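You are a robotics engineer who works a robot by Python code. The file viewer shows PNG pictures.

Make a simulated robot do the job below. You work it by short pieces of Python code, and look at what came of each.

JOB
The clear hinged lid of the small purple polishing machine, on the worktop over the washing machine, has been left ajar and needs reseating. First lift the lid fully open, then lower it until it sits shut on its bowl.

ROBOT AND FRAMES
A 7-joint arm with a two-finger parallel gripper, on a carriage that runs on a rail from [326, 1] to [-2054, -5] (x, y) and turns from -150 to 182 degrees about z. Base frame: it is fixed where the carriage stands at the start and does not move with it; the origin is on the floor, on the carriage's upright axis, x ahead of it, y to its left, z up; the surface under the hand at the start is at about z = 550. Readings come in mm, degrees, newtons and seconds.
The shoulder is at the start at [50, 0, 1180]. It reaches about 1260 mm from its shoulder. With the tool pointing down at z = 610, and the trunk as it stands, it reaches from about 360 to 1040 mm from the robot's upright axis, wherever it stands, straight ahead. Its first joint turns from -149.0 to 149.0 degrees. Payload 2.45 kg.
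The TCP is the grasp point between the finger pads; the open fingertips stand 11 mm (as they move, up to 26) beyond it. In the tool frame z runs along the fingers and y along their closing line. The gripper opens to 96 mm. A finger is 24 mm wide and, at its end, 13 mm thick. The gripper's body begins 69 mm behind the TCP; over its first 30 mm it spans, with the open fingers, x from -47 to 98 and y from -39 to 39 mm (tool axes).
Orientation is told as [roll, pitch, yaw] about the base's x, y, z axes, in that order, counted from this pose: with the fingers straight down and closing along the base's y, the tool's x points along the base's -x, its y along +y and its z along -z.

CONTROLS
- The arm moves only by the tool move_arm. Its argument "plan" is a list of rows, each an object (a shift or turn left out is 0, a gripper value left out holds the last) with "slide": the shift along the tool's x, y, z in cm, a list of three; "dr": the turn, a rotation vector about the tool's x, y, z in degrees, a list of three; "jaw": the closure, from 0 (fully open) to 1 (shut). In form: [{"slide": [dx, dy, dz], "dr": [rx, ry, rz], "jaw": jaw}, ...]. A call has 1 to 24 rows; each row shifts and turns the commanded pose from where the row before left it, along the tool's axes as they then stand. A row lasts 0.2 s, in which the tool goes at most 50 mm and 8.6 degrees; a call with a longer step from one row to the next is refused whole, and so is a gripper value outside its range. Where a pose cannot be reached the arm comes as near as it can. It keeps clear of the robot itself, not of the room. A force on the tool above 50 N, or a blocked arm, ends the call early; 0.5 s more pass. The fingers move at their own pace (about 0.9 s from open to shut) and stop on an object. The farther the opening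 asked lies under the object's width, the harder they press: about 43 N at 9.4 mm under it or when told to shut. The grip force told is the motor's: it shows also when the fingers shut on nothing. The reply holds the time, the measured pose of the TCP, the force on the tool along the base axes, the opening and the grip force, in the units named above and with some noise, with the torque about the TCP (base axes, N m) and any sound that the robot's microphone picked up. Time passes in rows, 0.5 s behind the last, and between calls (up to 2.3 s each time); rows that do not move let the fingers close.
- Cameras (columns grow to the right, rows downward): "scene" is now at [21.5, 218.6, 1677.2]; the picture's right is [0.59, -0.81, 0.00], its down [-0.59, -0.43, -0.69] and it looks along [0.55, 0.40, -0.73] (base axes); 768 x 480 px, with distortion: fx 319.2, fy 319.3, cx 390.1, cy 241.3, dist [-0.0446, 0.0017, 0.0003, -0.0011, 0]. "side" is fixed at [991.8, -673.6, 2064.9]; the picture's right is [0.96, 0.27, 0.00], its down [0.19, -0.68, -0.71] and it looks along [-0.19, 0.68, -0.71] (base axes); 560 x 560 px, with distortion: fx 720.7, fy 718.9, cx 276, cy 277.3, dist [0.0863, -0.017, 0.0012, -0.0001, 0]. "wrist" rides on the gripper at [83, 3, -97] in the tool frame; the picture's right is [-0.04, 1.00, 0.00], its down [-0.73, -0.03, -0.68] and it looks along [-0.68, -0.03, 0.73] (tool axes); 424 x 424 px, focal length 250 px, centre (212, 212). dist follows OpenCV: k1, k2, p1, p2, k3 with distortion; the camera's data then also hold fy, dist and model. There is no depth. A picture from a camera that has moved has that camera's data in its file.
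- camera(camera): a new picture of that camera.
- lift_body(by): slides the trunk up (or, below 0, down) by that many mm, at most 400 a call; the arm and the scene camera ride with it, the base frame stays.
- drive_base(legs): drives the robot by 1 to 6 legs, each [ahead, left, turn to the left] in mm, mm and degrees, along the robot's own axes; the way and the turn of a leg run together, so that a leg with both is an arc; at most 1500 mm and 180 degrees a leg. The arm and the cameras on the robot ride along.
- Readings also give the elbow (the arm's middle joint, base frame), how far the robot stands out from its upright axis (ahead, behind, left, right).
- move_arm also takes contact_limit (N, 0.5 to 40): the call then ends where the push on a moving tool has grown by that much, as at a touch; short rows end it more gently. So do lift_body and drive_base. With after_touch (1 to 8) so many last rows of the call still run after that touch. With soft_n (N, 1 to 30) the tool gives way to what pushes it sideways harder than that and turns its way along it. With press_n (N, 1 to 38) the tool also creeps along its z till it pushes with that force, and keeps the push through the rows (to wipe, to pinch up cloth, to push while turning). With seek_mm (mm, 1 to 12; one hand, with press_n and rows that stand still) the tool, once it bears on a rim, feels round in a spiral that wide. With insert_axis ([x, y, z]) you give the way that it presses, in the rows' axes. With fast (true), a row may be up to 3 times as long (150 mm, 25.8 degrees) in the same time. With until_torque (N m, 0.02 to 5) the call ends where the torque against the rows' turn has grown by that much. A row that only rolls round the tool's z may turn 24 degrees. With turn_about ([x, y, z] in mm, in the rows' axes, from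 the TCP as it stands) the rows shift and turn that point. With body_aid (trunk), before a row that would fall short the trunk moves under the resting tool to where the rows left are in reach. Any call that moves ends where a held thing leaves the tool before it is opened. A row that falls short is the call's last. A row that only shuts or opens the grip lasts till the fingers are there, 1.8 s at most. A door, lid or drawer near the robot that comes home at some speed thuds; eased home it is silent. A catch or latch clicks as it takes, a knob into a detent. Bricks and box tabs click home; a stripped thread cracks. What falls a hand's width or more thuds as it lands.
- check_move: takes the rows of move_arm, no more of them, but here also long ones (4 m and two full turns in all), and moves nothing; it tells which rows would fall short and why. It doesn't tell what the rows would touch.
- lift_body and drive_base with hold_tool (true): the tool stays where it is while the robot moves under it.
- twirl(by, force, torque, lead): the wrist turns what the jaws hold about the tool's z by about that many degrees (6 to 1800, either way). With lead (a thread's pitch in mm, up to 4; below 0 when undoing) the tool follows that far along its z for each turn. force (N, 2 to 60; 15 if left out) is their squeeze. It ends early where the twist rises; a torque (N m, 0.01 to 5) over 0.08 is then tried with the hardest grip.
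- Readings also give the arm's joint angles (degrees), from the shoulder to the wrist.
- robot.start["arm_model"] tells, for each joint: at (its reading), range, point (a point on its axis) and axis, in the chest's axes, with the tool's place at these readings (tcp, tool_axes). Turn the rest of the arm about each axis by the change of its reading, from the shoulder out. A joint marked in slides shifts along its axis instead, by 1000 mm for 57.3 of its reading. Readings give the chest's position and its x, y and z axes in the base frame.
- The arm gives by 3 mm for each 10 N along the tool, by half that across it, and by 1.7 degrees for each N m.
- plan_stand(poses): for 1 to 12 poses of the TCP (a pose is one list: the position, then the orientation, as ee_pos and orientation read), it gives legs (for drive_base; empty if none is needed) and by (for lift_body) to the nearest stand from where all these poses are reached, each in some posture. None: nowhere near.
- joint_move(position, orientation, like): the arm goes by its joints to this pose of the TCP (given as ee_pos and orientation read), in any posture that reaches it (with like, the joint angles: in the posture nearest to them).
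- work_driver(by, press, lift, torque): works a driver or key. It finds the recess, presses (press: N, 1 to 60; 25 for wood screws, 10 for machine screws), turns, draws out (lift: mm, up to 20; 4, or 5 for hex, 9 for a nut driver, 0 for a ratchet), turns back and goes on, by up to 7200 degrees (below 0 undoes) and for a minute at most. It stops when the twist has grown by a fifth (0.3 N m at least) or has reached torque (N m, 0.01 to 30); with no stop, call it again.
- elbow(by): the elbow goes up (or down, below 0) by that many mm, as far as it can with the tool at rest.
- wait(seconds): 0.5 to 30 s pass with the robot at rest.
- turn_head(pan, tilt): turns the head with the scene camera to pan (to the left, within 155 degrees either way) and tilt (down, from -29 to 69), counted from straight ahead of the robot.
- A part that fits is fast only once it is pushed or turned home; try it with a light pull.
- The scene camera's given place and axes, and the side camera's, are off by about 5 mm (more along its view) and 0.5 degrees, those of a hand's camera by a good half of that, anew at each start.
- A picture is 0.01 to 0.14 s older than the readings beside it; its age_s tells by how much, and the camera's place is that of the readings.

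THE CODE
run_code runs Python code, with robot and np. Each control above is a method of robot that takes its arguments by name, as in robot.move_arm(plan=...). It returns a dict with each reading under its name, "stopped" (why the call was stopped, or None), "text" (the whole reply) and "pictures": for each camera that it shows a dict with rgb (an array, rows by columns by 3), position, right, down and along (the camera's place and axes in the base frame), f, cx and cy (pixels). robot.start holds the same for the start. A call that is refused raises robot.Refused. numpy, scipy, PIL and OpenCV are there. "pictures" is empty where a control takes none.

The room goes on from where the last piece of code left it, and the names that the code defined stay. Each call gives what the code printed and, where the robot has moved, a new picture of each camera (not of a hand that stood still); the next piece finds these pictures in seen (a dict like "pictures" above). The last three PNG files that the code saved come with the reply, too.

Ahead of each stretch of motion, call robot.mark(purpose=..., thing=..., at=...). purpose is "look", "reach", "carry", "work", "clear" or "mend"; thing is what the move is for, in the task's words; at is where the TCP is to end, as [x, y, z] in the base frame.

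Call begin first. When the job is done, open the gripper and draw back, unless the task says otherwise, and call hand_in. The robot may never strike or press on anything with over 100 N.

Request:
begin()

```text
The code runs in /workdir/runs/start0.
t: 0.0
ee_pos: [745.2, -148.4, 1000.6]
orientation: [0.0, 0.0, 0.1]
wrist_force: [0.0, 0.5, -0.5]
ft_torque: [-0.02, 0.01, -0.01]
opening: 96.2
gripper_force: 0.0
joint angles: [12.1, 93.0, 6.9, 7.6, 0.0, -93.0, -12.1]
elbow: [648.9, -129.3, 1207.8]
trunk travel left (down, up): [-685.0, 25.0]
robot x, y, heading: [-1.4, 0.1, 0.5]
stands out: [793.0, 2265.0, 334.0, 219.0]
chest position: [0.4, 0.7, 1180.1]
chest axes: [[1.0, 0.0, 0.0], [0.0, 1.0, 0.0], [0.0, 0.0, 1.0]]
head pan, tilt: [36.1, 46.7]
at 0 s; pictures: scene, wrist, side
```

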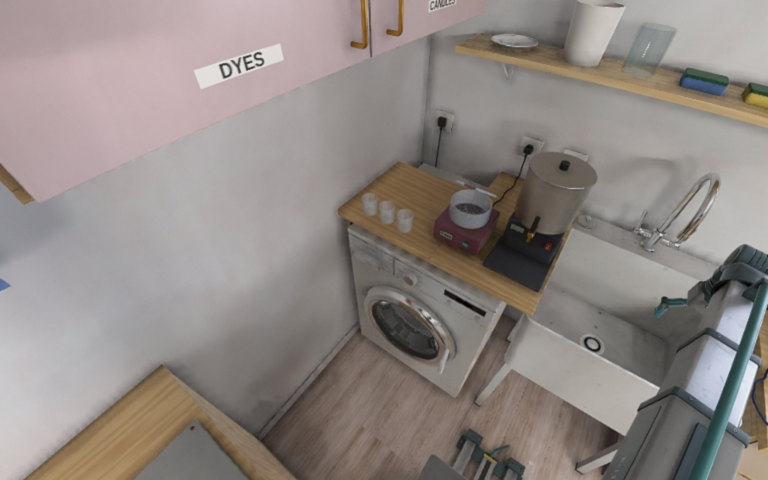

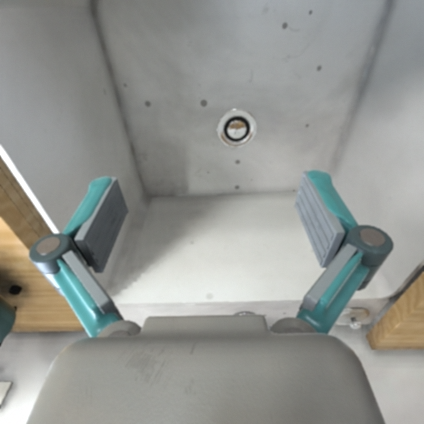

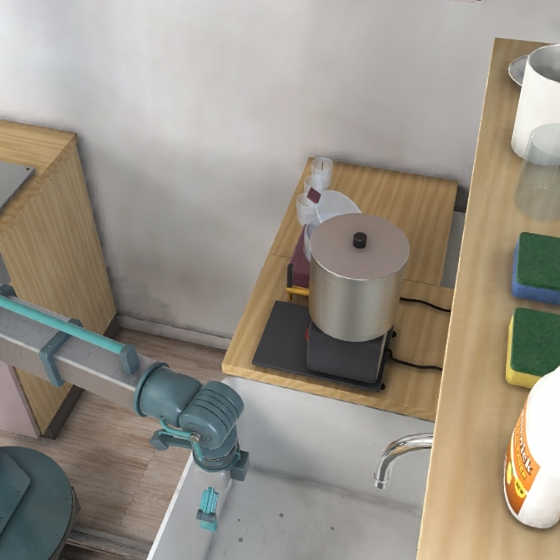

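```python
from PIL import Image
import cv2
print(robot.start.keys())
print(robot.start['arm_model'])
P=robot.start['pictures']
for k,v in P.items(): print(k,{a:(b if a!='rgb' else b.shape) for a,b in v.items()})
def crop(p,box,s,name):
    im=Image.fromarray(np.asarray(p['rgb']).astype(np.uint8)).crop(box)
    im=im.resize((im.width*s,im.height*s),Image.BICUBIC); im.save(name)
crop(P['scene'],(410,160,530,280),8,'a.png')
crop(P['side'],(270,160,390,310),7,'b.png')
```

```text
dict_keys(['stopped', 'text', 't', 'ee_pos', 'orientation', 'wrist_force', 'ft_torque', 'opening', 'gripper_force', 'joint angles', 'elbow', 'trunk travel left (down, up)', 'robot x, y, heading', 'stands out', 'chest position', 'chest axes', 'head pan, tilt', 'pictures', 'arm_model'])
{'at': [12.12, 92.96, 6.9, 7.6, 0.0, -92.95, -12.12], 'range': [[-147.0, 147.0], [38.0, 138.0], [0.0, 17.0], [0.0, 17.0], [-164.0, 164.0], [-115.0, 115.0], [-172.0, 172.0]], 'point': [[50.0, 0.0, -130.0], [50.0, 0.0, 0.0], [499.6, -96.5, 23.7], [648.7, -128.5, 31.6], [648.7, -128.5, 31.6], [746.3, -149.5, 36.8], [746.3, -149.5, -28.2]], 'axis': [[0.0, 0.0, -1.0], [-0.2099, -0.9777, 0.0], [0.9764, -0.2096, 0.0516], [0.9764, -0.2096, 0.0516], [0.9764, -0.2096, 0.0516], [-0.2099, -0.9777, 0.0001], [0.0, -0.0001, -1.0]], 'slides': [False, False, True, True, False, False, False], 'tcp': [746.3, -149.5, -179.8], 'tool_axes': [[-1.0, 0.0, 0.0], [0.0, 1.0, -0.0001], [0.0, -0.0001, -1.0]]}
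scene {'position': array([  21.5,  218.6, 1677.2]), 'right': array([ 0.5895, -0.8078,  0.    ]), 'down': array([-0.588 , -0.4291, -0.6856]), 'along': array([ 0.5538,  0.4042, -0.728 ]), 'f': 319.2, 'cx': 390.1, 'cy': 241.3, 'fy': 319.3, 'dist': array([-0.0446,  0.0017,  0.0003, -0.0011,  0.    ]), 'model': 'radial', 'age_s': 0.034, 'rgb': (480, 768, 3)}
wrist {'position': array([ 663.4, -145.8, 1098.7]), 'right': array([0.0398, 0.9992, 0.0014]), 'down': array([ 0.734 , -0.0301,  0.6784]), 'along': array([ 0.678 , -0.0259, -0.7346]), 'f': 249.9, 'cx': 212.0, 'cy': 212.0, 'age_s': 0.037, 'rgb': (424, 424, 3)}
side {'position': array([ 991.8, -673.6, 2064.9]), 'right': array([0.9632, 0.2689, 0.    ]), 'down': array([ 0.1899, -0.6803, -0.7079]), 'along': array([-0.1903,  0.6818, -0.7064]), 'f': 720.7, 'cx': 276.0, 'cy': 277.3, 'fy': 718.9, 'dist': array([ 0.0863, -0.017 ,  0.0012, -0.0001,  0.    ]), 'model': 'radial', 'age_s': 0.036, 'rgb': (560, 560, 3)}
at 0 s; pictures: a.png, b.png
```

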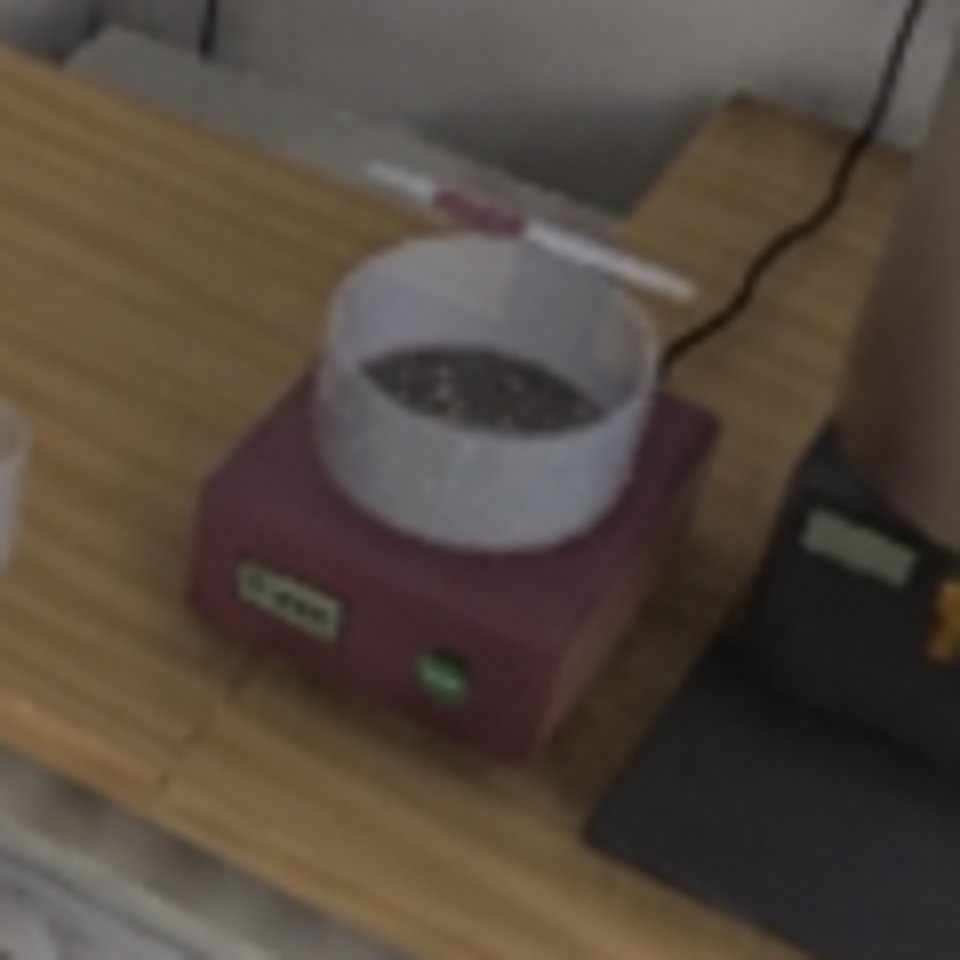

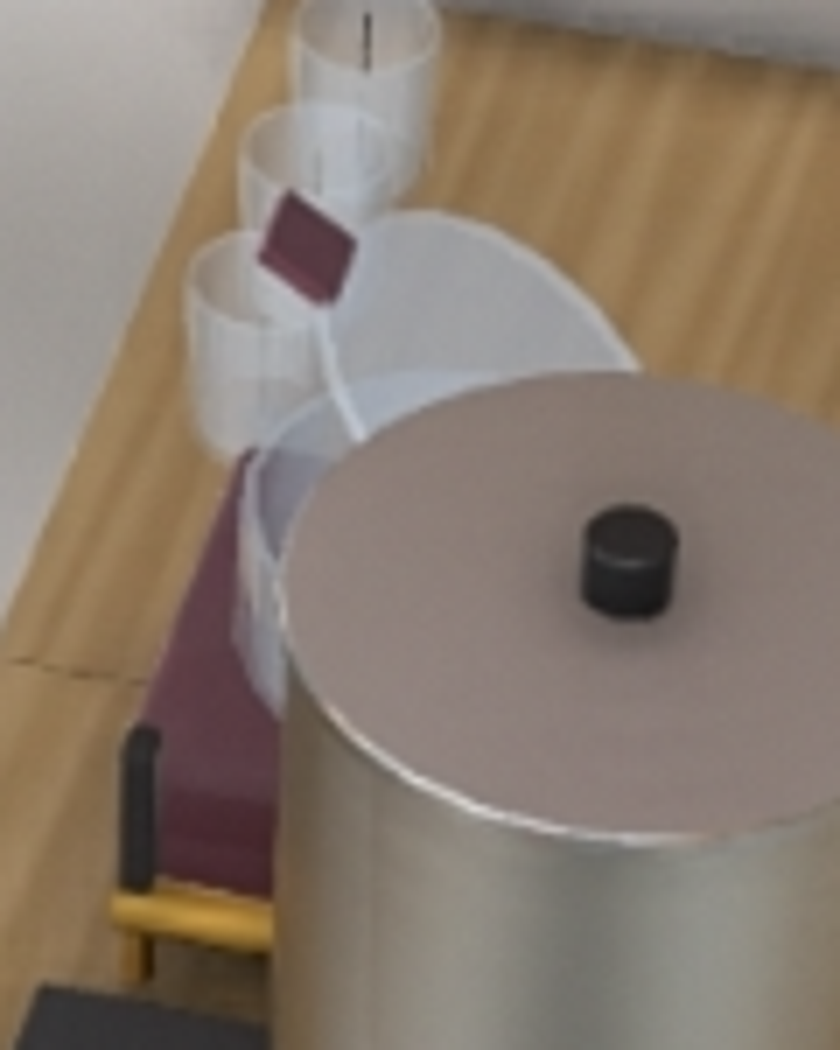

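```python
def avg(cam,n=8):
    ps=[robot.camera(camera=cam)['pictures'][cam] for i in range(n)]
    p=dict(ps[-1]); p['rgb']=np.mean([q['rgb'].astype(float) for q in ps],0)
    return p
def Kof(p): return np.array([[p['f'],0,p['cx']],[0,p.get('fy',p['f']),p['cy']],[0,0,1.]])
def Dof(p): return np.array(p.get('dist',np.zeros(5)),float)
def Rof(p): return np.array([p['right'],p['down'],p['along']],float)
def ray(p,uv):
    n=cv2.undistortPoints(np.array([[uv]],float),Kof(p),Dof(p))[0,0]
    d=Rof(p).T@np.array([n[0],n[1],1]); return np.array(p['position'],float),d/np.linalg.norm(d)
def proj(p,X):
    X=np.atleast_2d(np.array(X,float)); c=(X-p['position'])@Rof(p).T
    return cv2.projectPoints(c,np.zeros(3),np.zeros(3),Kof(p),Dof(p))[0][:,0]
def tri(*obs):
    A=np.zeros((3,3));b=np.zeros(3);rs=[ray(p,uv) for p,uv in obs]
    for o,d in rs:
        M=np.eye(3)-np.outer(d,d);A+=M;b+=M@o
    X=np.linalg.solve(A,b)
    return X.round(1),[round(float(np.linalg.norm(np.cross(X-o,d))),1) for o,d in rs]
def onz(p,uv,z):
    o,d=ray(p,uv); return (o+d*(z-o[2])/d[2]).round(1)
S0=avg('scene');D0=avg('side')
sc=lambda x,y:(410+(x+.5)/8-.5,160+(y+.5)/8-.5)
sd=lambda x,y:(270+(x+.5)/7-.5,160+(y+.5)/7-.5)
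print('tab front left',tri((S0,sc(437,198)),(D0,sd(289,190))))
print('tab front right',tri((S0,sc(520,226)),(D0,sd(260,255))))
print('body top front left',tri((S0,sc(203,490)),(D0,sd(245,450))))
print('body top front right',tri((S0,sc(570,645)),(D0,sd(130,750))))
print('knob',tri((S0,(565,164)),(D0,sd(631,535))))
print('worktop corner',tri((S0,(533,310)),(D0,(223,364))))
print('worktop corner',tri((S0,(339,209)),(D0,(309,158))))
crop(S0,(410,160,530,280),8,'a.png')
crop(D0,(270,160,390,310),7,'b.png')
crop(S0,(320,100,640,340),3,'c.png')
```

```text
tab front left (array([ 739.4,  486.1, 1138.8]), [7.2, 7.2])
tab front right (array([ 739. ,  453.7, 1140.3]), [6.3, 6.3])
body top front left (array([714.9, 548.9, 980.9]), [6.7, 6.7])
body top front right (array([716.2, 391.6, 989.6]), [8.4, 8.4])
knob (array([ 876.3,  272.2, 1218.6]), [7.2, 7.2])
worktop corner (array([639.3, 173.6, 901.2]), [5.6, 5.6])
worktop corner (array([640.1, 908.9, 900.3]), [7.5, 7.5])
at 0 s; pictures: a.png, b.png, c.png
```

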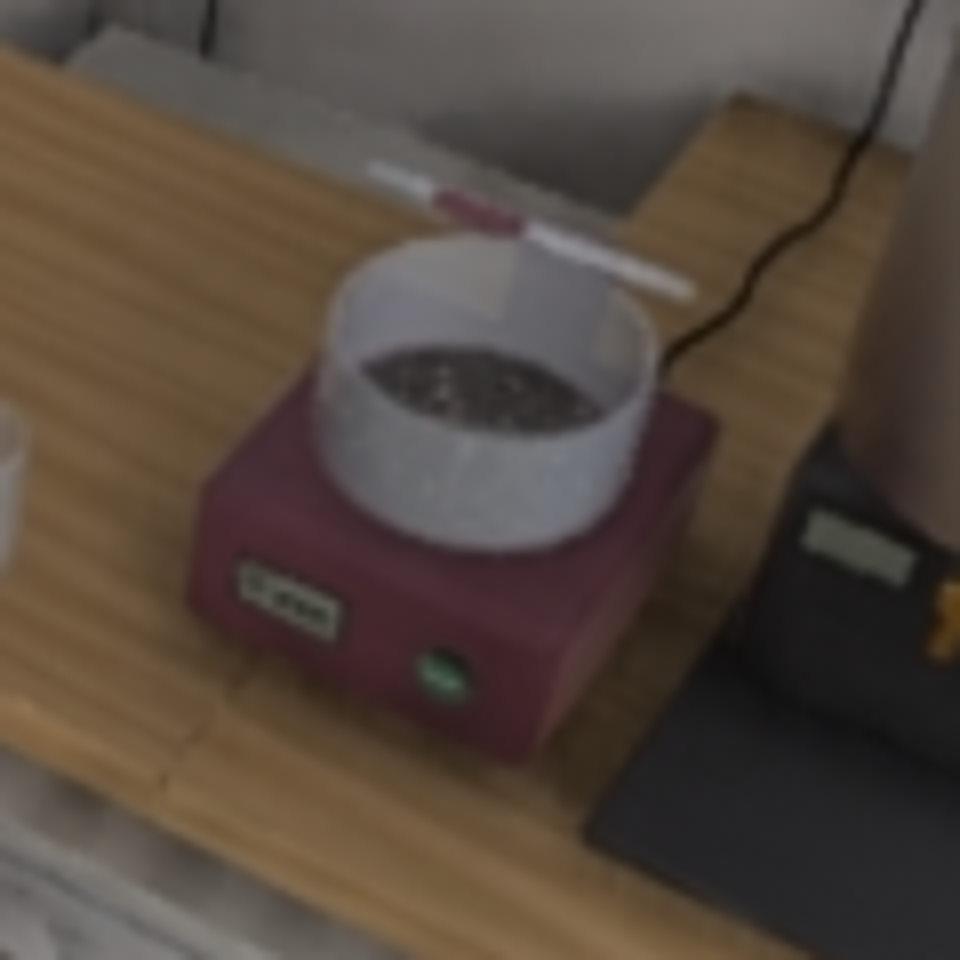

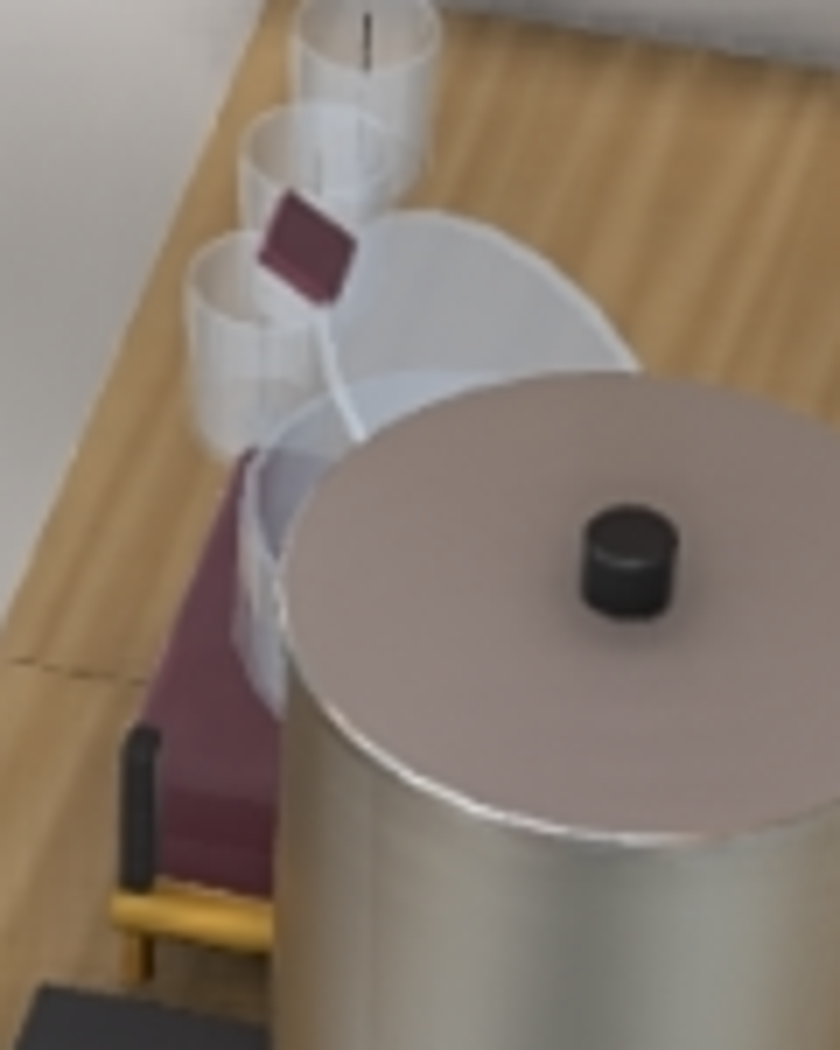

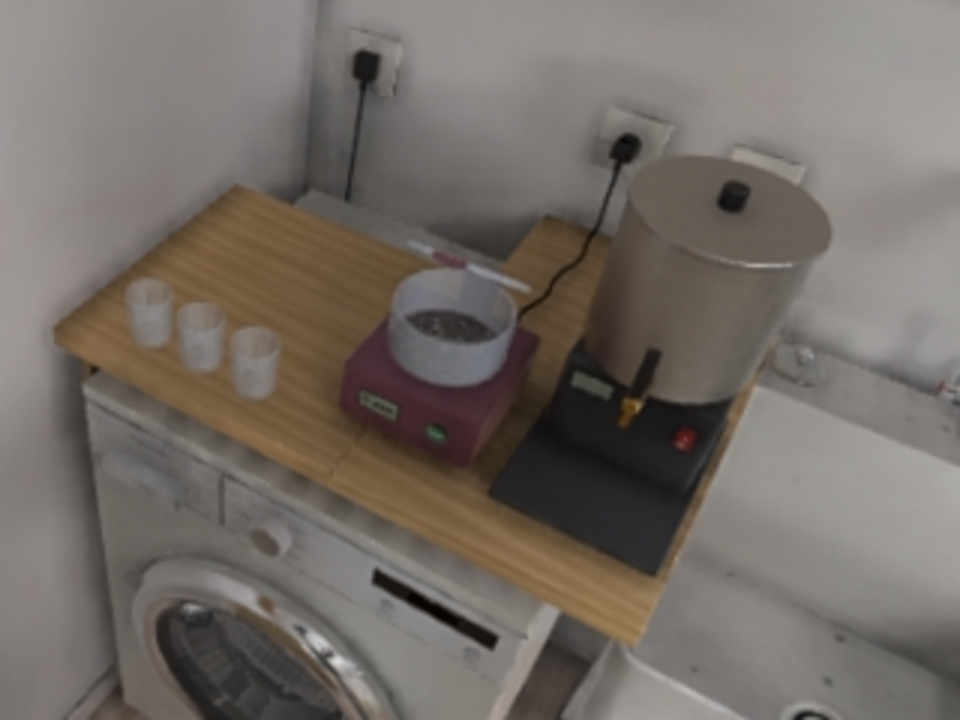

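```python
def onax(p,uv,ax,val):
    o,d=ray(p,uv); return (o+d*(val-o[ax])/d[ax]).round(1)
print('shelf corner',tri((S0,(456,46)),(D0,(496,38))))
print('wall floor',onz(S0,(262,440),0),onz(S0,(358,332),0),onz(D0,(170,337),0))
for y in (560,600,640):
    print(y,[onax(S0,uv,1,y) for uv in [(40,201),(371,57),(485,12),(353,45),(389,32)]])
print('side cab',[onax(D0,(480,1),1,y) for y in (560,600,640)])
from scipy.optimize import least_squares
def circfit(pts):
    pts=np.array(pts)[:,:2]
    r=least_squares(lambda q:np.linalg.norm(pts-q[:2],axis=1)-q[2],[*pts.mean(0),60]);return r.x.round(1),np.abs(r.fun).max().round(1)
rim=[(327,320),(345,275),(400,243),(460,234),(620,278),(655,330),(650,385),(600,425),(530,440),(450,430),(380,398),(340,360)]
rimD=[(252,490),(265,445),(300,410),(350,385),(420,371),(262,540)]
for z in (1030,1040,1050,1060):
    print(z,circfit([onz(S0,sc(*u),z) for u in rim]),circfit([onz(D0,sd(*u),z) for u in rimD]))
print('body top',[onz(S0,sc(*u),985) for u in [(203,490),(570,645),(718,420)]])
urn=[(280,590),(310,490),(400,415),(570,371),(750,395),(330,720),(450,800),(640,840)]
print('urn',circfit([onz(D0,sd(*u),1200) for u in urn]))
print('tab in side',[onax(D0,sd(*u),1,y) for u,y in [((289,190),486),((357,238),486),((262,250),454),((332,298),454),((258,260),454),((326,308),454)]])
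```

```text
shelf corner (array([1043.5,  711.8, 1390.4]), [7.2, 7.2])
wall floor [-69.  884.2   0. ] [614.9 878.5   0. ] [139.2 908.2   0. ]
560 [array([   9.1,  560. , 1521.9]), array([ 439.6,  560. , 1519.3]), array([ 864.5,  560. , 1518.1]), array([ 400.4,  560. , 1544.4]), array([ 486.8,  560. , 1544.7])]
600 [array([   7.7,  600. , 1503.7]), array([ 488.6,  600. , 1500.8]), array([ 963.3,  600. , 1499.4]), array([ 444.8,  600. , 1528.9]), array([ 541.3,  600. , 1529.1])]
640 [array([   6.2,  640. , 1485.5]), array([ 537.6,  640. , 1482.3]), array([1062. ,  640. , 1480.8]), array([ 489.2,  640. , 1513.3]), array([ 595.8,  640. , 1513.6])]
side cab [array([ 999.,  560., 1531.]), array([ 999.3,  600. , 1513.7]), array([ 999.5,  640. , 1496.4])]
1030 (array([807.8, 473.4,  64.8]), np.float64(2.6)) (array([795.8, 497.2,  62.1]), np.float64(0.4))
1040 (array([795.7, 469.4,  63.8]), np.float64(2.5)) (array([797.5, 486. ,  61.3]), np.float64(0.3))
1050 (array([783.5, 465.5,  62.8]), np.float64(2.5)) (array([799.4, 474.6,  60.8]), np.float64(0.3))
1060 (array([771.4, 461.5,  61.8]), np.float64(2.4)) (array([801.4, 463.2,  60.3]), np.float64(0.4))
body top [array([704.2, 540.6, 985. ]), array([712.3, 385.6, 985. ]), array([866. , 390.9, 985. ])]
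urn (array([878.4, 280.3,  88.4]), np.float64(1.0))
tab in side [array([ 742.7,  486. , 1147.7]), array([ 763.8,  486. , 1134.3]), array([ 742.3,  454. , 1149.7]), array([ 763.7,  454. , 1136.5]), array([ 741.3,  454. , 1145.8]), array([ 762.1,  454. , 1132.4])]
at 0 s; pictures: none, as the robot has not moved
```

```python
from scipy.spatial.transform import Rotation as Ro
R0=np.diag([-1.,1,-1])
def Rrpy(o): return Ro.from_euler('xyz',o,degrees=True).as_matrix()@R0
def Rphi(phi,yaw=0): return Rrpy([0,-(90-phi),yaw])
def rows_from(p,R,poses,jaws=None):
    rows=[];p=np.array(p,float)
    for i,(q,Q) in enumerate(poses):
        r={'slide':[float(a) for a in R.T@(np.array(q)-p)/10],'dr':[float(a) for a in Ro.from_matrix(R.T@Q).as_rotvec(degrees=True)]}
        if jaws is not None and jaws[i] is not None: r['jaw']=float(jaws[i])
        rows.append(r);p=np.array(q,float);R=Q
    return rows
print('faucet',tri((S0,(683,238)),(D0,(381,484))),'tap',tri((S0,(538,217)),(D0,sd(142,735))))
st=robot.start
B=np.array([st['ee_pos'],[690,-70,1140],[600,330,1225],[668,470,1186]],float)
n=22
tt=np.linspace(0,1,400)[:,None]
C=(1-tt)**3*B[0]+3*(1-tt)**2*tt*B[1]+3*(1-tt)*tt**2*B[2]+tt**3*B[3]
L=np.r_[0,np.cumsum(np.linalg.norm(np.diff(C,axis=0),axis=1))]
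v=np.minimum(1,np.minimum(np.arange(1,n+1)/4,np.arange(n,0,-1)/5)); s=np.cumsum(v)/v.sum()
poses=[(np.array([np.interp(a*L[-1],L,C[:,k]) for k in range(3)]),Rphi(90+(34-90)*a)) for a in s]
rows1=rows_from(st['ee_pos'],Rrpy(st['orientation']),poses,[0.33 if i>=14 else None for i in range(n)])
for q,Q in poses: print(q.round(),(q-216.6*Q[:,2]).round())
print(max(np.linalg.norm(r['slide']) for r in rows1))
print(robot.check_move(plan=rows1)['text'])
H=np.array([860,470,1052.])
ps=[poses[10],poses[-1]]
for th in (36,60,90,105,120,90,60,30,0):
    Q=Rphi(10+.66*th);g=H+140*np.array([-np.cos(np.radians(th)),0,np.sin(np.radians(th))]);ps.append((g-16*Q[:,2],Q))
print(robot.check_move(plan=rows_from(st['ee_pos'],Rrpy(st['orientation']),ps))['text'])
```

```text
faucet (array([ 992.9,  -93.3, 1058.3]), [3.9, 3.9]) tap (array([ 751.6,  271.3, 1119.4]), [5.9, 5.9])
[ 742. -144. 1008.] [ 739. -144. 1225.]
[ 736. -133. 1022.] [ 728. -133. 1239.]
[ 728. -115. 1041.] [ 710. -115. 1257.]
[ 717.  -88. 1064.] [ 688.  -88. 1278.]
[ 706.  -58. 1083.] [ 666.  -58. 1296.]
[ 697.  -26. 1100.] [ 646.  -26. 1311.]
[ 688.    6. 1115.] [ 626.    6. 1323.]
[ 680.   40. 1129.] [ 607.   40. 1333.]
[ 672.   74. 1141.] [ 589.   74. 1341.]
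[ 665.  109. 1152.] [ 571.  109. 1347.]
[ 659.  144. 1162.] [ 555.  144. 1352.]
[ 654.  180. 1170.] [ 540.  180. 1355.]
[ 650.  216. 1178.] [ 526.  216. 1356.]
[ 646.  252. 1184.] [ 514.  252. 1355.]
[ 644.  289. 1189.] [ 503.  289. 1353.]
[ 644.  326. 1193.] [ 493.  326. 1349.]
[ 645.  363. 1195.] [ 487.  363. 1343.]
[ 648.  399. 1195.] [ 483.  399. 1335.]
[ 654.  429. 1193.] [ 482.  429. 1326.]
[ 660.  450. 1190.] [ 484.  450. 1317.]
[ 665.  463. 1188.] [ 487.  463. 1311.]
[ 668.  470. 1186.] [ 488.  470. 1307.]
3.7075999768400463
every row is in reach
every row is in reach
at 0 s; pictures: scene, wrist, side
```

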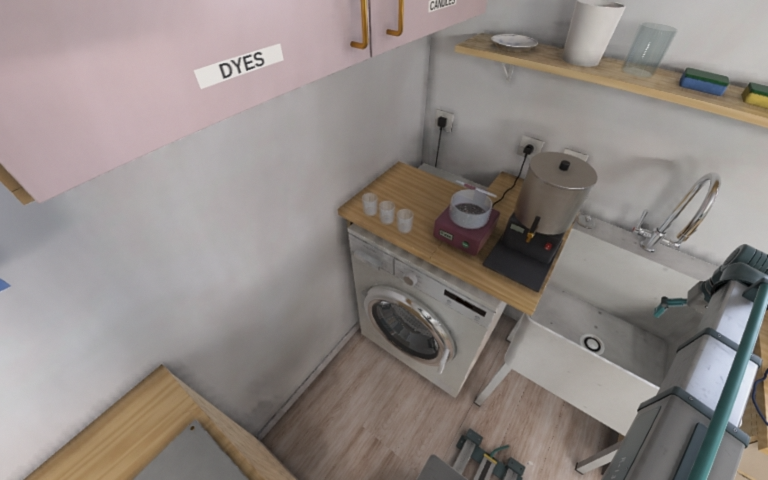

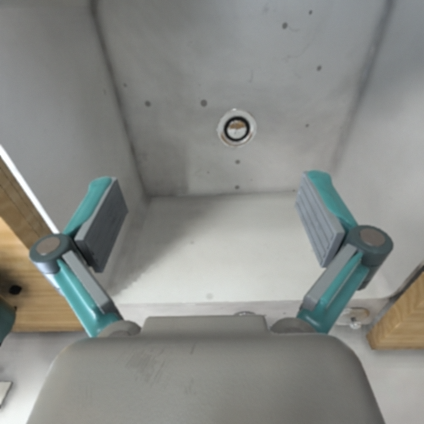

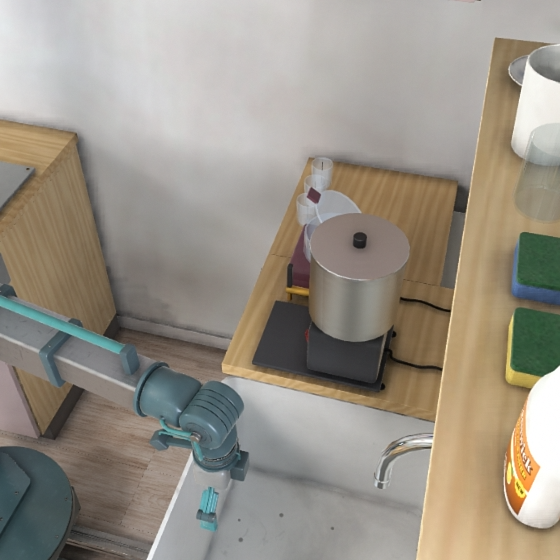

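```python
robot.mark(purpose='reach',thing='clear hinged lid of the polishing machine',at=[668,470,1186])
r=robot.move_arm(plan=rows1);print(r['text'])
W1=avg('wrist');S1=avg('scene');D1=avg('side')
print({k:v for k,v in W1.items() if k!='rgb'})
crop(W1,(62,100,362,400),3,'a.png');crop(D1,(200,120,390,290),5,'b.png')
```

```text
t: 4.9
ee_pos: [668.4, 468.4, 1185.8]
orientation: [-0.2, -56.1, -0.1]
wrist_force: [0.0, 0.0, 0.1]
ft_torque: [-0.01, -0.01, 0.01]
opening: 64.2
gripper_force: 0.1
joint angles: [-46.9, 101.1, 5.3, 5.9, -42.9, -63.4, 53.4]
elbow: [421.7, 398.0, 1286.8]
joints allow a turn about the tool's z of: [120.0, -220.0]
trunk travel left (down, up): [-685.0, 25.0]
robot x, y, heading: [-1.4, 0.1, 0.5]
stands out: [694.0, 2265.0, 522.0, 218.0]
chest position: [0.4, 0.7, 1180.1]
chest axes: [[1.0, 0.0, 0.0], [0.0, 1.0, 0.0], [0.0, 0.0, 1.0]]
head pan, tilt: [36.1, 46.7]
{'position': array([ 542.2,  472.4, 1171.1]), 'right': array([0.0244, 0.9992, 0.0321]), 'down': array([-0.1577, -0.0278,  0.9871]), 'along': array([ 0.9872, -0.0292,  0.1569]), 'f': 249.9, 'cx': 212.0, 'cy': 212.0, 'age_s': 0.048}
at 5 s; pictures: scene, wrist, side, a.png, b.png
```

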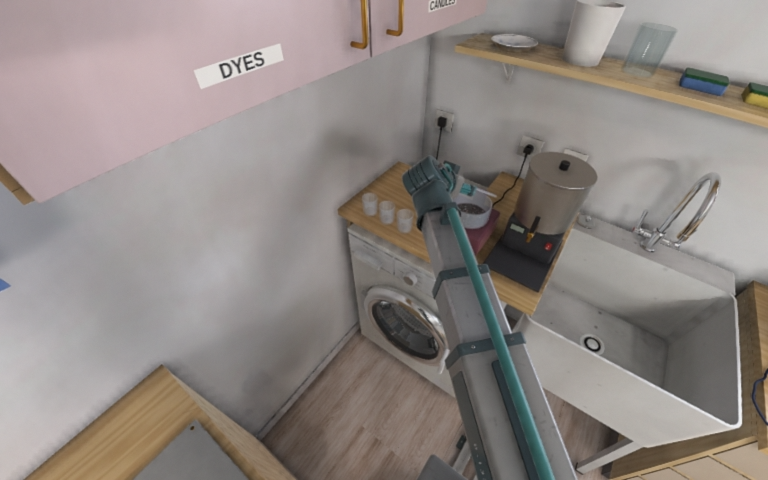

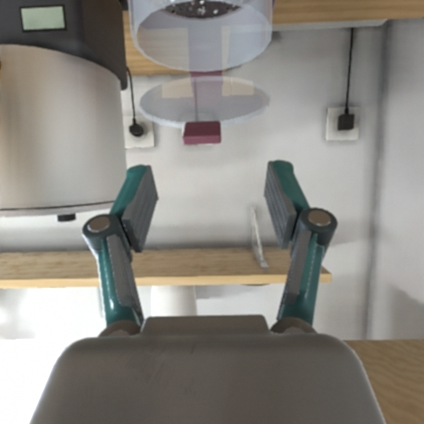

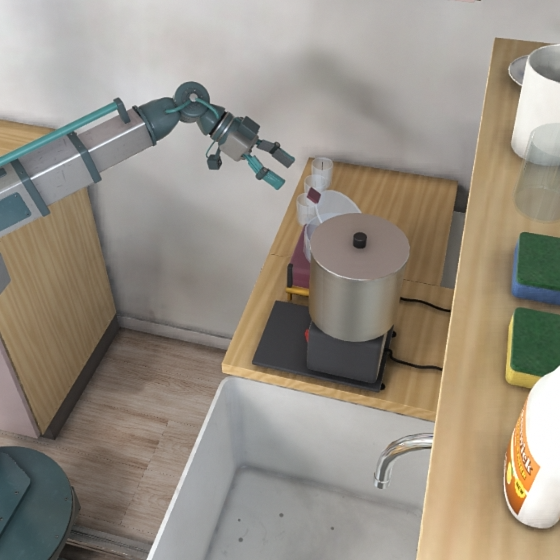

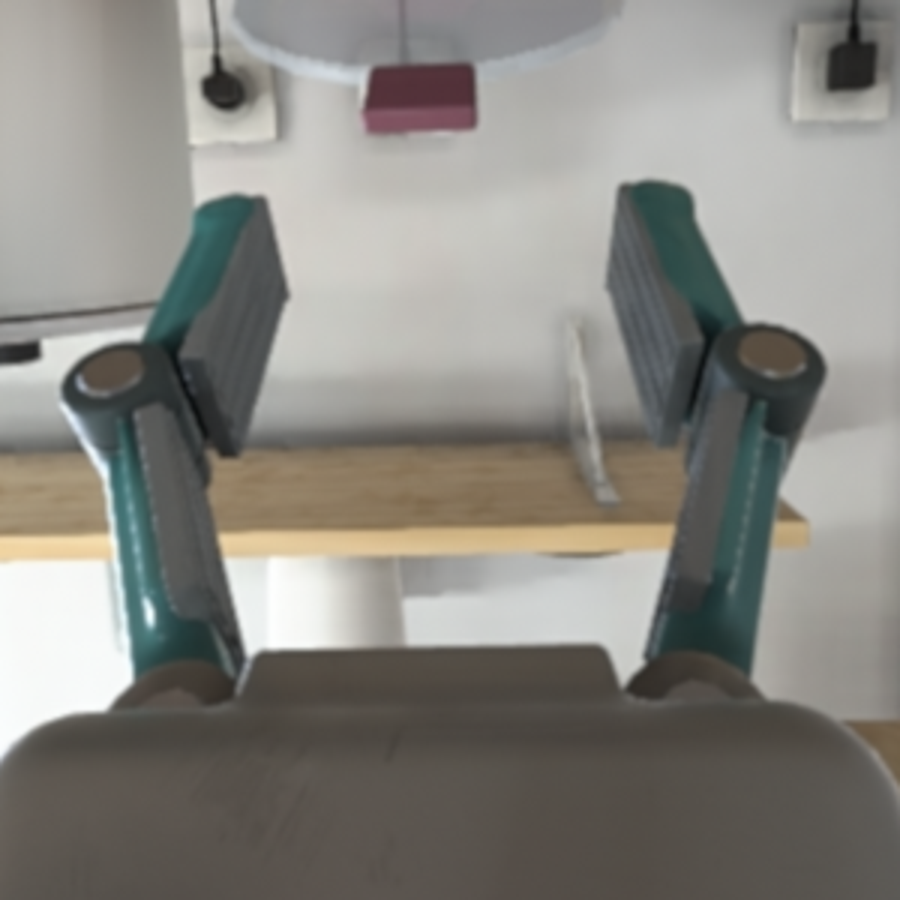

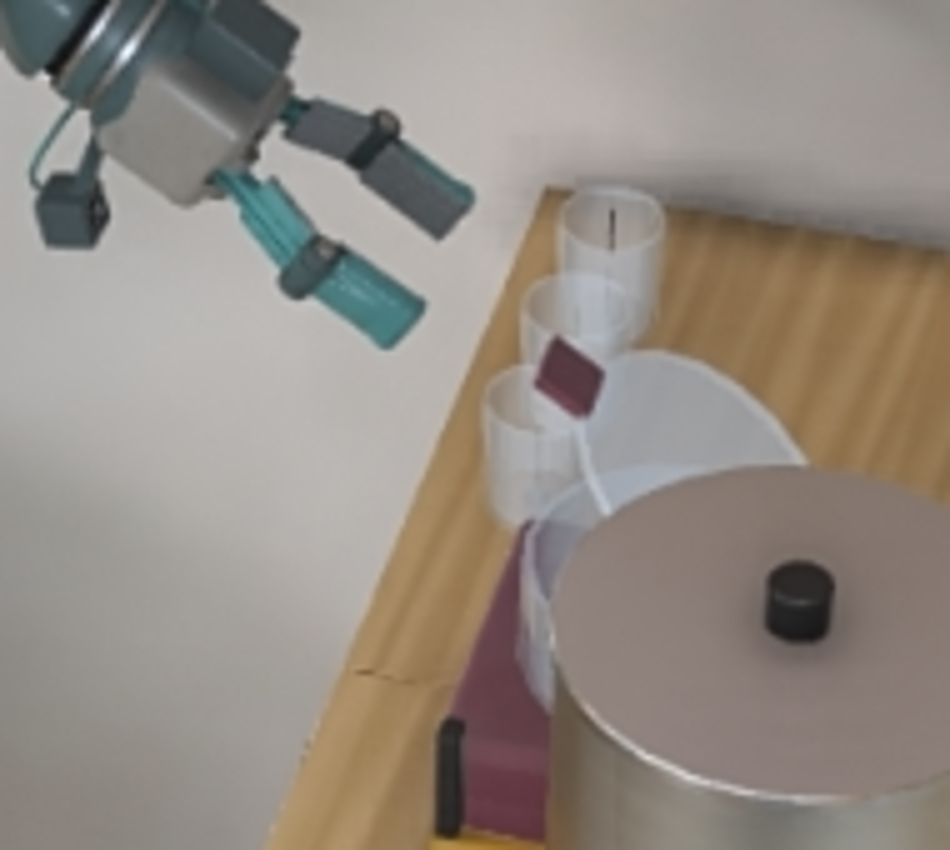

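```python
crop(W1,(120,0,290,160),6,'a.png')
def stretch(p,box,s,name,lo,hi):
    q={'rgb':np.clip((p['rgb']-lo)/(hi-lo)*255,0,255)};crop(q,box,s,name)
stretch(W1,(120,0,290,160),6,'a.png',50,200)
crop(D1,(245,135,365,265),8,'b.png')
Rn=Rrpy(r['orientation']);pn=np.array(r['ee_pos'])
wc=lambda x,y:(62+(x+.5)/3-.5,100+(y+.5)/3-.5)
for u,y in [((266,197),-32.1),((289,295),-32.1),((618,186),32.1),((606,286),32.1)]:
    o,d=ray(W1,wc(*u));o=Rn.T@(o-pn);d=Rn.T@d;print((o+d*(y-o[1])/d[1]).round(1))
```

```text
[ 11.1 -32.1  18.4]
[-11.3 -32.1  18. ]
[ 6.3 32.1 25.6]
[-17.1  32.1  24.7]
at 5 s; pictures: a.png, b.png
```

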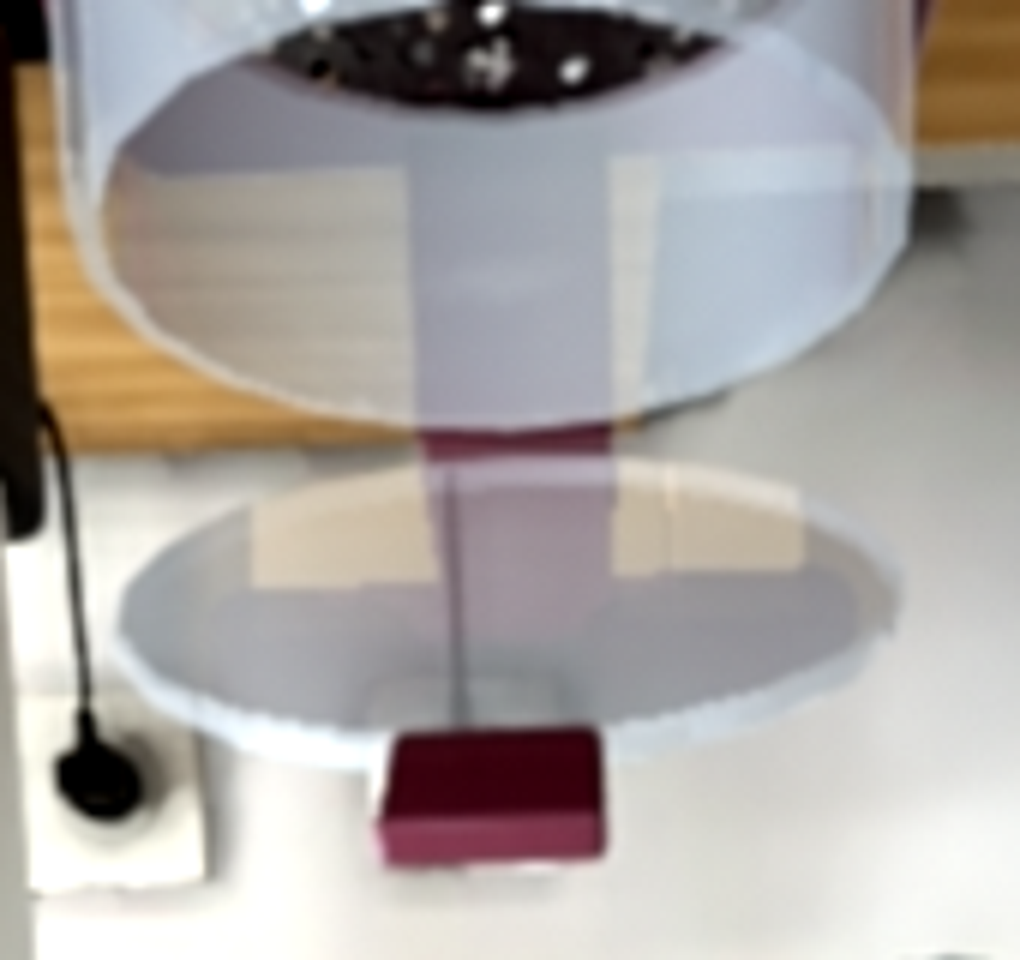

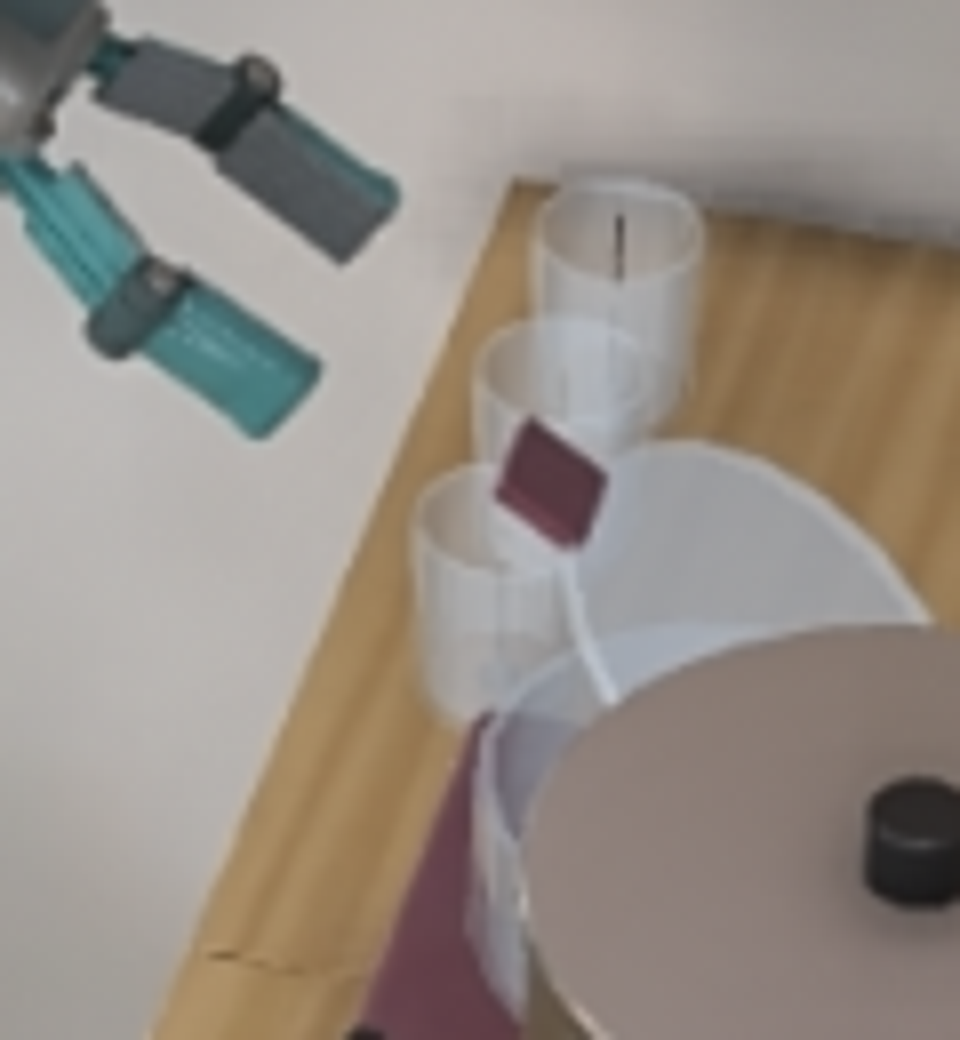

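```python
def cr(x0,y0,s): return lambda x,y:(x0+(x+.5)/s-.5,y0+(y+.5)/s-.5)
w1=cr(120,0,6);d1=cr(245,135,8)
def adj(p,c):
    q=dict(p);R=Rof(p);U,_,V=np.linalg.svd(R);R=U@V
    q['position']=p['position']+R.T@c[:3];R2=Ro.from_rotvec(c[3:],degrees=True).as_matrix()@R
    q['right'],q['down'],q['along']=R2;return q
names=['cx','cy','zr','Rb','yaw','hx','hz','th','Rl','t','a0','a1','w','tt','zt']
m0=np.array([797,470,1050,62,0,67,3,35,63,4,62,87,15,6,21.]);ms=np.array([30,30,30,10,5,6,3,10,10,1.5,5,10,5,2,3.])
def lidX(m,P,th=None):
    M=dict(zip(names,m));th=M['th'] if th is None else th
    h=np.array([M['hx'],0,M['hz']]);P=(np.atleast_2d(P)-h)@Ro.from_euler('y',th,degrees=True).as_matrix().T+h
    return P@Ro.from_euler('z',M['yaw'],degrees=True).as_matrix().T+[M['cx'],M['cy'],M['zr']]
an=np.linspace(0,2*np.pi,120,endpoint=False)
def circ(R,z): return np.c_[R*np.cos(an),R*np.sin(an),np.full(120,z)]
from scipy.spatial import ConvexHull
def sil(p,X,uv):
    e=ConvexHull(proj(p,X)).equations;return (np.array(uv)@e[:,:2].T+e[:,2]).max(1)
def tabP(m,f,s,u):
    M=dict(zip(names,m));return [-(M['a1'] if f else M['a0']),s*M['w'],M['t']/2+u*M['tt']/2]
def disc(m):
    M=dict(zip(names,m));return np.r_[circ(M['Rl'],0),circ(M['Rl'],M['t'])]
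tabW=[((1,-1,1),(386,866)),((1,1,1),(605,859)),((1,-1,-1),(380,818)),((1,1,-1),(604,810)),((0,-1,-1),(396,733)),((0,1,-1),(600,727))]
tabD=[((1,1,1),(531,415)),((0,1,1),(609,474)),((1,-1,1),(499,481)),((0,-1,1),(582,541)),((1,-1,-1),(494,494)),((0,-1,-1),(571,552))]
lidW=[(116,622),(160,548),(250,500),(400,463),(500,455),(650,460),(800,492),(880,545),(903,595),(893,632),(800,705),(700,742),(620,760),(350,770),(250,750),(170,710)]
rimW=[(100,280),(170,345),(250,385),(350,417),(500,432),(620,420),(730,392),(850,315),(908,245),(914,170)]
lidD=[(620,455),(680,440),(750,450),(820,488),(880,545),(930,620),(560,575),(575,640),(605,700)]
rimD=[(477,760),(495,712),(540,670),(620,632),(680,624)]
rimS=[(325,320),(345,275),(400,243),(460,234),(630,287),(657,335)]
lidS=[(366,168),(697,294),(600,248),(600,272),(410,172),(405,194)]
free=[{'S':(456,46),'D':(496,38),'W':wc(809,545)},{'S':(533,310),'D':(223,364)},{'S':(339,209),'D':d1(514,179)},{'S':(441.7,121.7),'W':wc(852,66)},{'S':(528.3,149.3),'W':wc(222,88)}]
extra=[]
def res(x):
    m=x[:15];M=dict(zip(names,m));cS,cD,cW=x[15:21],x[21:27],x[27:33]
    S,D,W=adj(S0,cS),adj(D1,cD),adj(W1,cW)
    out=[(m-m0)/ms,cS/[4,4,7,.4,.4,.4],cD/[4,4,7,.4,.4,.4],cW/[2.5,2.5,4,.25,.25,.25]]
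    for p,f,T in ((W,w1,tabW),(D,d1,tabD)):
        out.append((proj(p,lidX(m,[tabP(m,*k) for k,_ in T]))-[f(*u) for _,u in T]).ravel()/.5)
    for p,f,Ld,Rm in ((W,w1,lidW,rimW),(D,d1,lidD,rimD),(S,sc,lidS,rimS)):
        out.append(sil(p,lidX(m,disc(m)),[f(*u) for u in Ld])/.6)
        out.append(sil(p,lidX(m,circ(M['Rb'],0),0),[f(*u) for u in Rm])/.6)
    F=np.array([[11,-32.1,M['zt']],[-11,-32.1,M['zt']],[11,32.1,M['zt']],[-11,32.1,M['zt']]])@Rn.T+pn
    out.append((proj(W,F)-[wc(266,197),wc(289,295),wc(618,186),wc(606,286)]).ravel()/1.)
    out.append((proj(D,F[2:])-[d1(343,267),d1(390,207)]).ravel()/.8)
    cams={'S':S,'D':D,'W':W}
    for i,o in enumerate(free):
        for k,u in o.items(): out.append((proj(cams[k],x[33+3*i:36+3*i])[0]-u)/1.)
    for e in extra: out.append(e(x))
    return np.concatenate(out)
cams={'S':S0,'D':D1,'W':W1}
x0=np.r_[m0,np.zeros(18),np.concatenate([tri(*[(cams[k],u) for k,u in o.items()])[0] for o in free])]
def fit(x0):
    f=least_squares(res,x0,loss='soft_l1',diff_step=None);x=f.x;sg=np.sqrt(np.diag(np.linalg.inv(f.jac.T@f.jac)))
    print('rms',np.sqrt(np.mean(f.fun**2)),'max',np.abs(f.fun).max())
    print({n:(round(float(a),1),round(float(b),1)) for n,a,b in zip(names,x,sg)});print(x[15:33].reshape(3,6).round(2))
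    M=dict(zip(names,x));print('hinge',lidX(x[:15],[M['hx'],0,M['hz']]),'tab tip',lidX(x[:15],tabP(x[:15],1,0,0)))
    return x
x=fit(x0)
```

```text
rms 2.533235251420325 max 29.395020309989803
{'cx': (795.0, 2.6), 'cy': (461.0, 0.6), 'zr': (1049.5, 2.1), 'Rb': (63.6, 0.7), 'yaw': (-0.4, 0.3), 'hx': (72.0, 1.0), 'hz': (5.4, 2.0), 'th': (35.4, 0.4), 'Rl': (64.6, 0.6), 't': (4.1, 0.7), 'a0': (61.9, 1.0), 'a1': (87.0, 1.1), 'w': (14.0, 0.2), 'tt': (6.2, 0.4), 'zt': (20.8, 2.2)}
[[ 2.17 -1.71 -1.39 -0.19 -0.34 -0.04]
 [-0.27  0.02  2.1   0.25  0.28  0.14]
 [ 1.02 -0.57 -1.82 -0.34  0.02  0.38]]
hinge [[ 866.93294915  460.43061331 1054.92032344]] tab tip [[ 735.45855058  461.44058612 1144.35183299]]
at 5 s; pictures: none, as the robot has not moved
```

```python
rr=res(x);print([(i,round(float(a),1)) for i,a in enumerate(rr) if abs(a)>1.8],len(rr))
print(rr[-22:].round(1))
for o in free: print(tri(*[({'S':adj(S0,x[15:21]),'D':adj(D1,x[21:27]),'W':adj(W1,x[27:33])}[k],u) for k,u in o.items()]))
```

```text
[(140, 29.4)] 143
[-1.2 -0.6 -0.2  0.  -0.6 -0.3 -0.1 -0.2 -0.1  0.1 -0.1 -0.4 -0.1  0.3
  0.2  0.   0.1  0.   0.4 29.4  0.4  0.3]
(array([1034.9,  698.7, 1395.2]), [2.8, 0.8, 2.5])
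(array([639.3, 164.6, 907.4]), [0.4, 0.4])
(array([635.9, 887.8, 913.7]), [1.1, 1.1])
(array([1212.9,  800.3, 1047.8]), [0.4, 0.4])
(array([ 987.3,  360.5, 1127. ]), [44.5, 44.5])
at 5 s; pictures: none, as the robot has not moved
```

```python
free=free[:4];x=fit(x[:45])
m=x[:15]
g=lidX(m,[-79,0,2])[0];print(g)
W=adj(W1,x[27:33]);print(W['position'])
```

```text
rms 0.6166711150772074 max 1.7174113939651647
{'cx': (795.1, 2.6), 'cy': (461.0, 0.6), 'zr': (1049.2, 2.1), 'Rb': (63.7, 0.7), 'yaw': (-0.4, 0.3), 'hx': (72.0, 1.0), 'hz': (5.4, 2.0), 'th': (35.5, 0.4), 'Rl': (64.6, 0.6), 't': (4.2, 0.7), 'a0': (62.0, 1.0), 'a1': (87.1, 1.1), 'w': (14.0, 0.2), 'tt': (6.2, 0.4), 'zt': (20.8, 2.2)}
[[ 2.1  -1.68 -1.02 -0.18 -0.35  0.05]
 [-0.25 -0.07  2.14  0.26  0.28  0.14]
 [ 1.07 -0.49 -1.84 -0.38  0.04  0.37]]
hinge [[ 867.1120841   460.40701289 1054.67325322]] tab tip [[ 735.57586888  461.42538142 1144.25670723]]
[ 742.13185542  461.37462422 1139.49106114]
[ 540.48299689  473.53530114 1170.36401404]
at 5 s; pictures: none, as the robot has not moved
```

```python
tg=lidX(m,[-96,0,2])[0];print(tg)
p0,Q0=poses[-1]
ss=[.12,.35,.6,.8,.94,1]
ps=[]
for a in ss:
    q=p0+(tg-p0)*a;q[1]=p0[1]+(tg[1]+0.8-p0[1])*min(1,a/.75);ps.append((q,Rphi(34,-.3*a)))
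robot.mark(purpose='reach',thing="tab of the clear hinged lid",at=[float(a) for a in tg])
r=robot.move_arm(plan=rows_from(p0,Q0,ps,[None,None,.5,None,None,None]));print(r['text'])
cmd=ps[-1];r2=r
W2=avg('wrist');D2=avg('side')
crop(W2,(110,30,310,250),5,'a.png');crop(D2,(255,145,375,275),8,'b.png')
print((proj(adj(W2,x[27:33]),lidX(m,[tabP(m,*k) for k,_ in tabW]))+.5-[110,30])*5-.5)
```

```text
[ 728.28714604  461.48181155 1149.35577264]
t: 6.6
ee_pos: [729.5, 460.6, 1149.2]
orientation: [0.0, -56.3, -0.2]
wrist_force: [0.3, -0.4, 0.3]
ft_torque: [0.0, 0.05, 0.0]
opening: 48.3
gripper_force: 0.1
joint angles: [-42.8, 97.5, 6.2, 6.7, -42.0, -57.9, 52.8]
elbow: [477.7, 394.3, 1254.1]
joints allow a turn about the tool's z of: [120.0, -220.0]
trunk travel left (down, up): [-685.0, 25.0]
robot x, y, heading: [-1.4, 0.1, 0.5]
stands out: [756.0, 2265.0, 513.0, 218.0]
chest position: [0.4, 0.7, 1180.1]
chest axes: [[1.0, 0.0, 0.0], [0.0, 1.0, 0.0], [0.0, 0.0, 1.0]]
head pan, tilt: [36.1, 46.7]
[[370.70734208 843.93058785]
 [623.20280311 837.44123237]
 [364.24608519 800.11752924]
 [624.9295429  793.22109667]
 [381.36212435 669.58498618]
 [611.15949418 662.99310205]]
at 7 s; pictures: scene, wrist, side, a.png, b.png
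```

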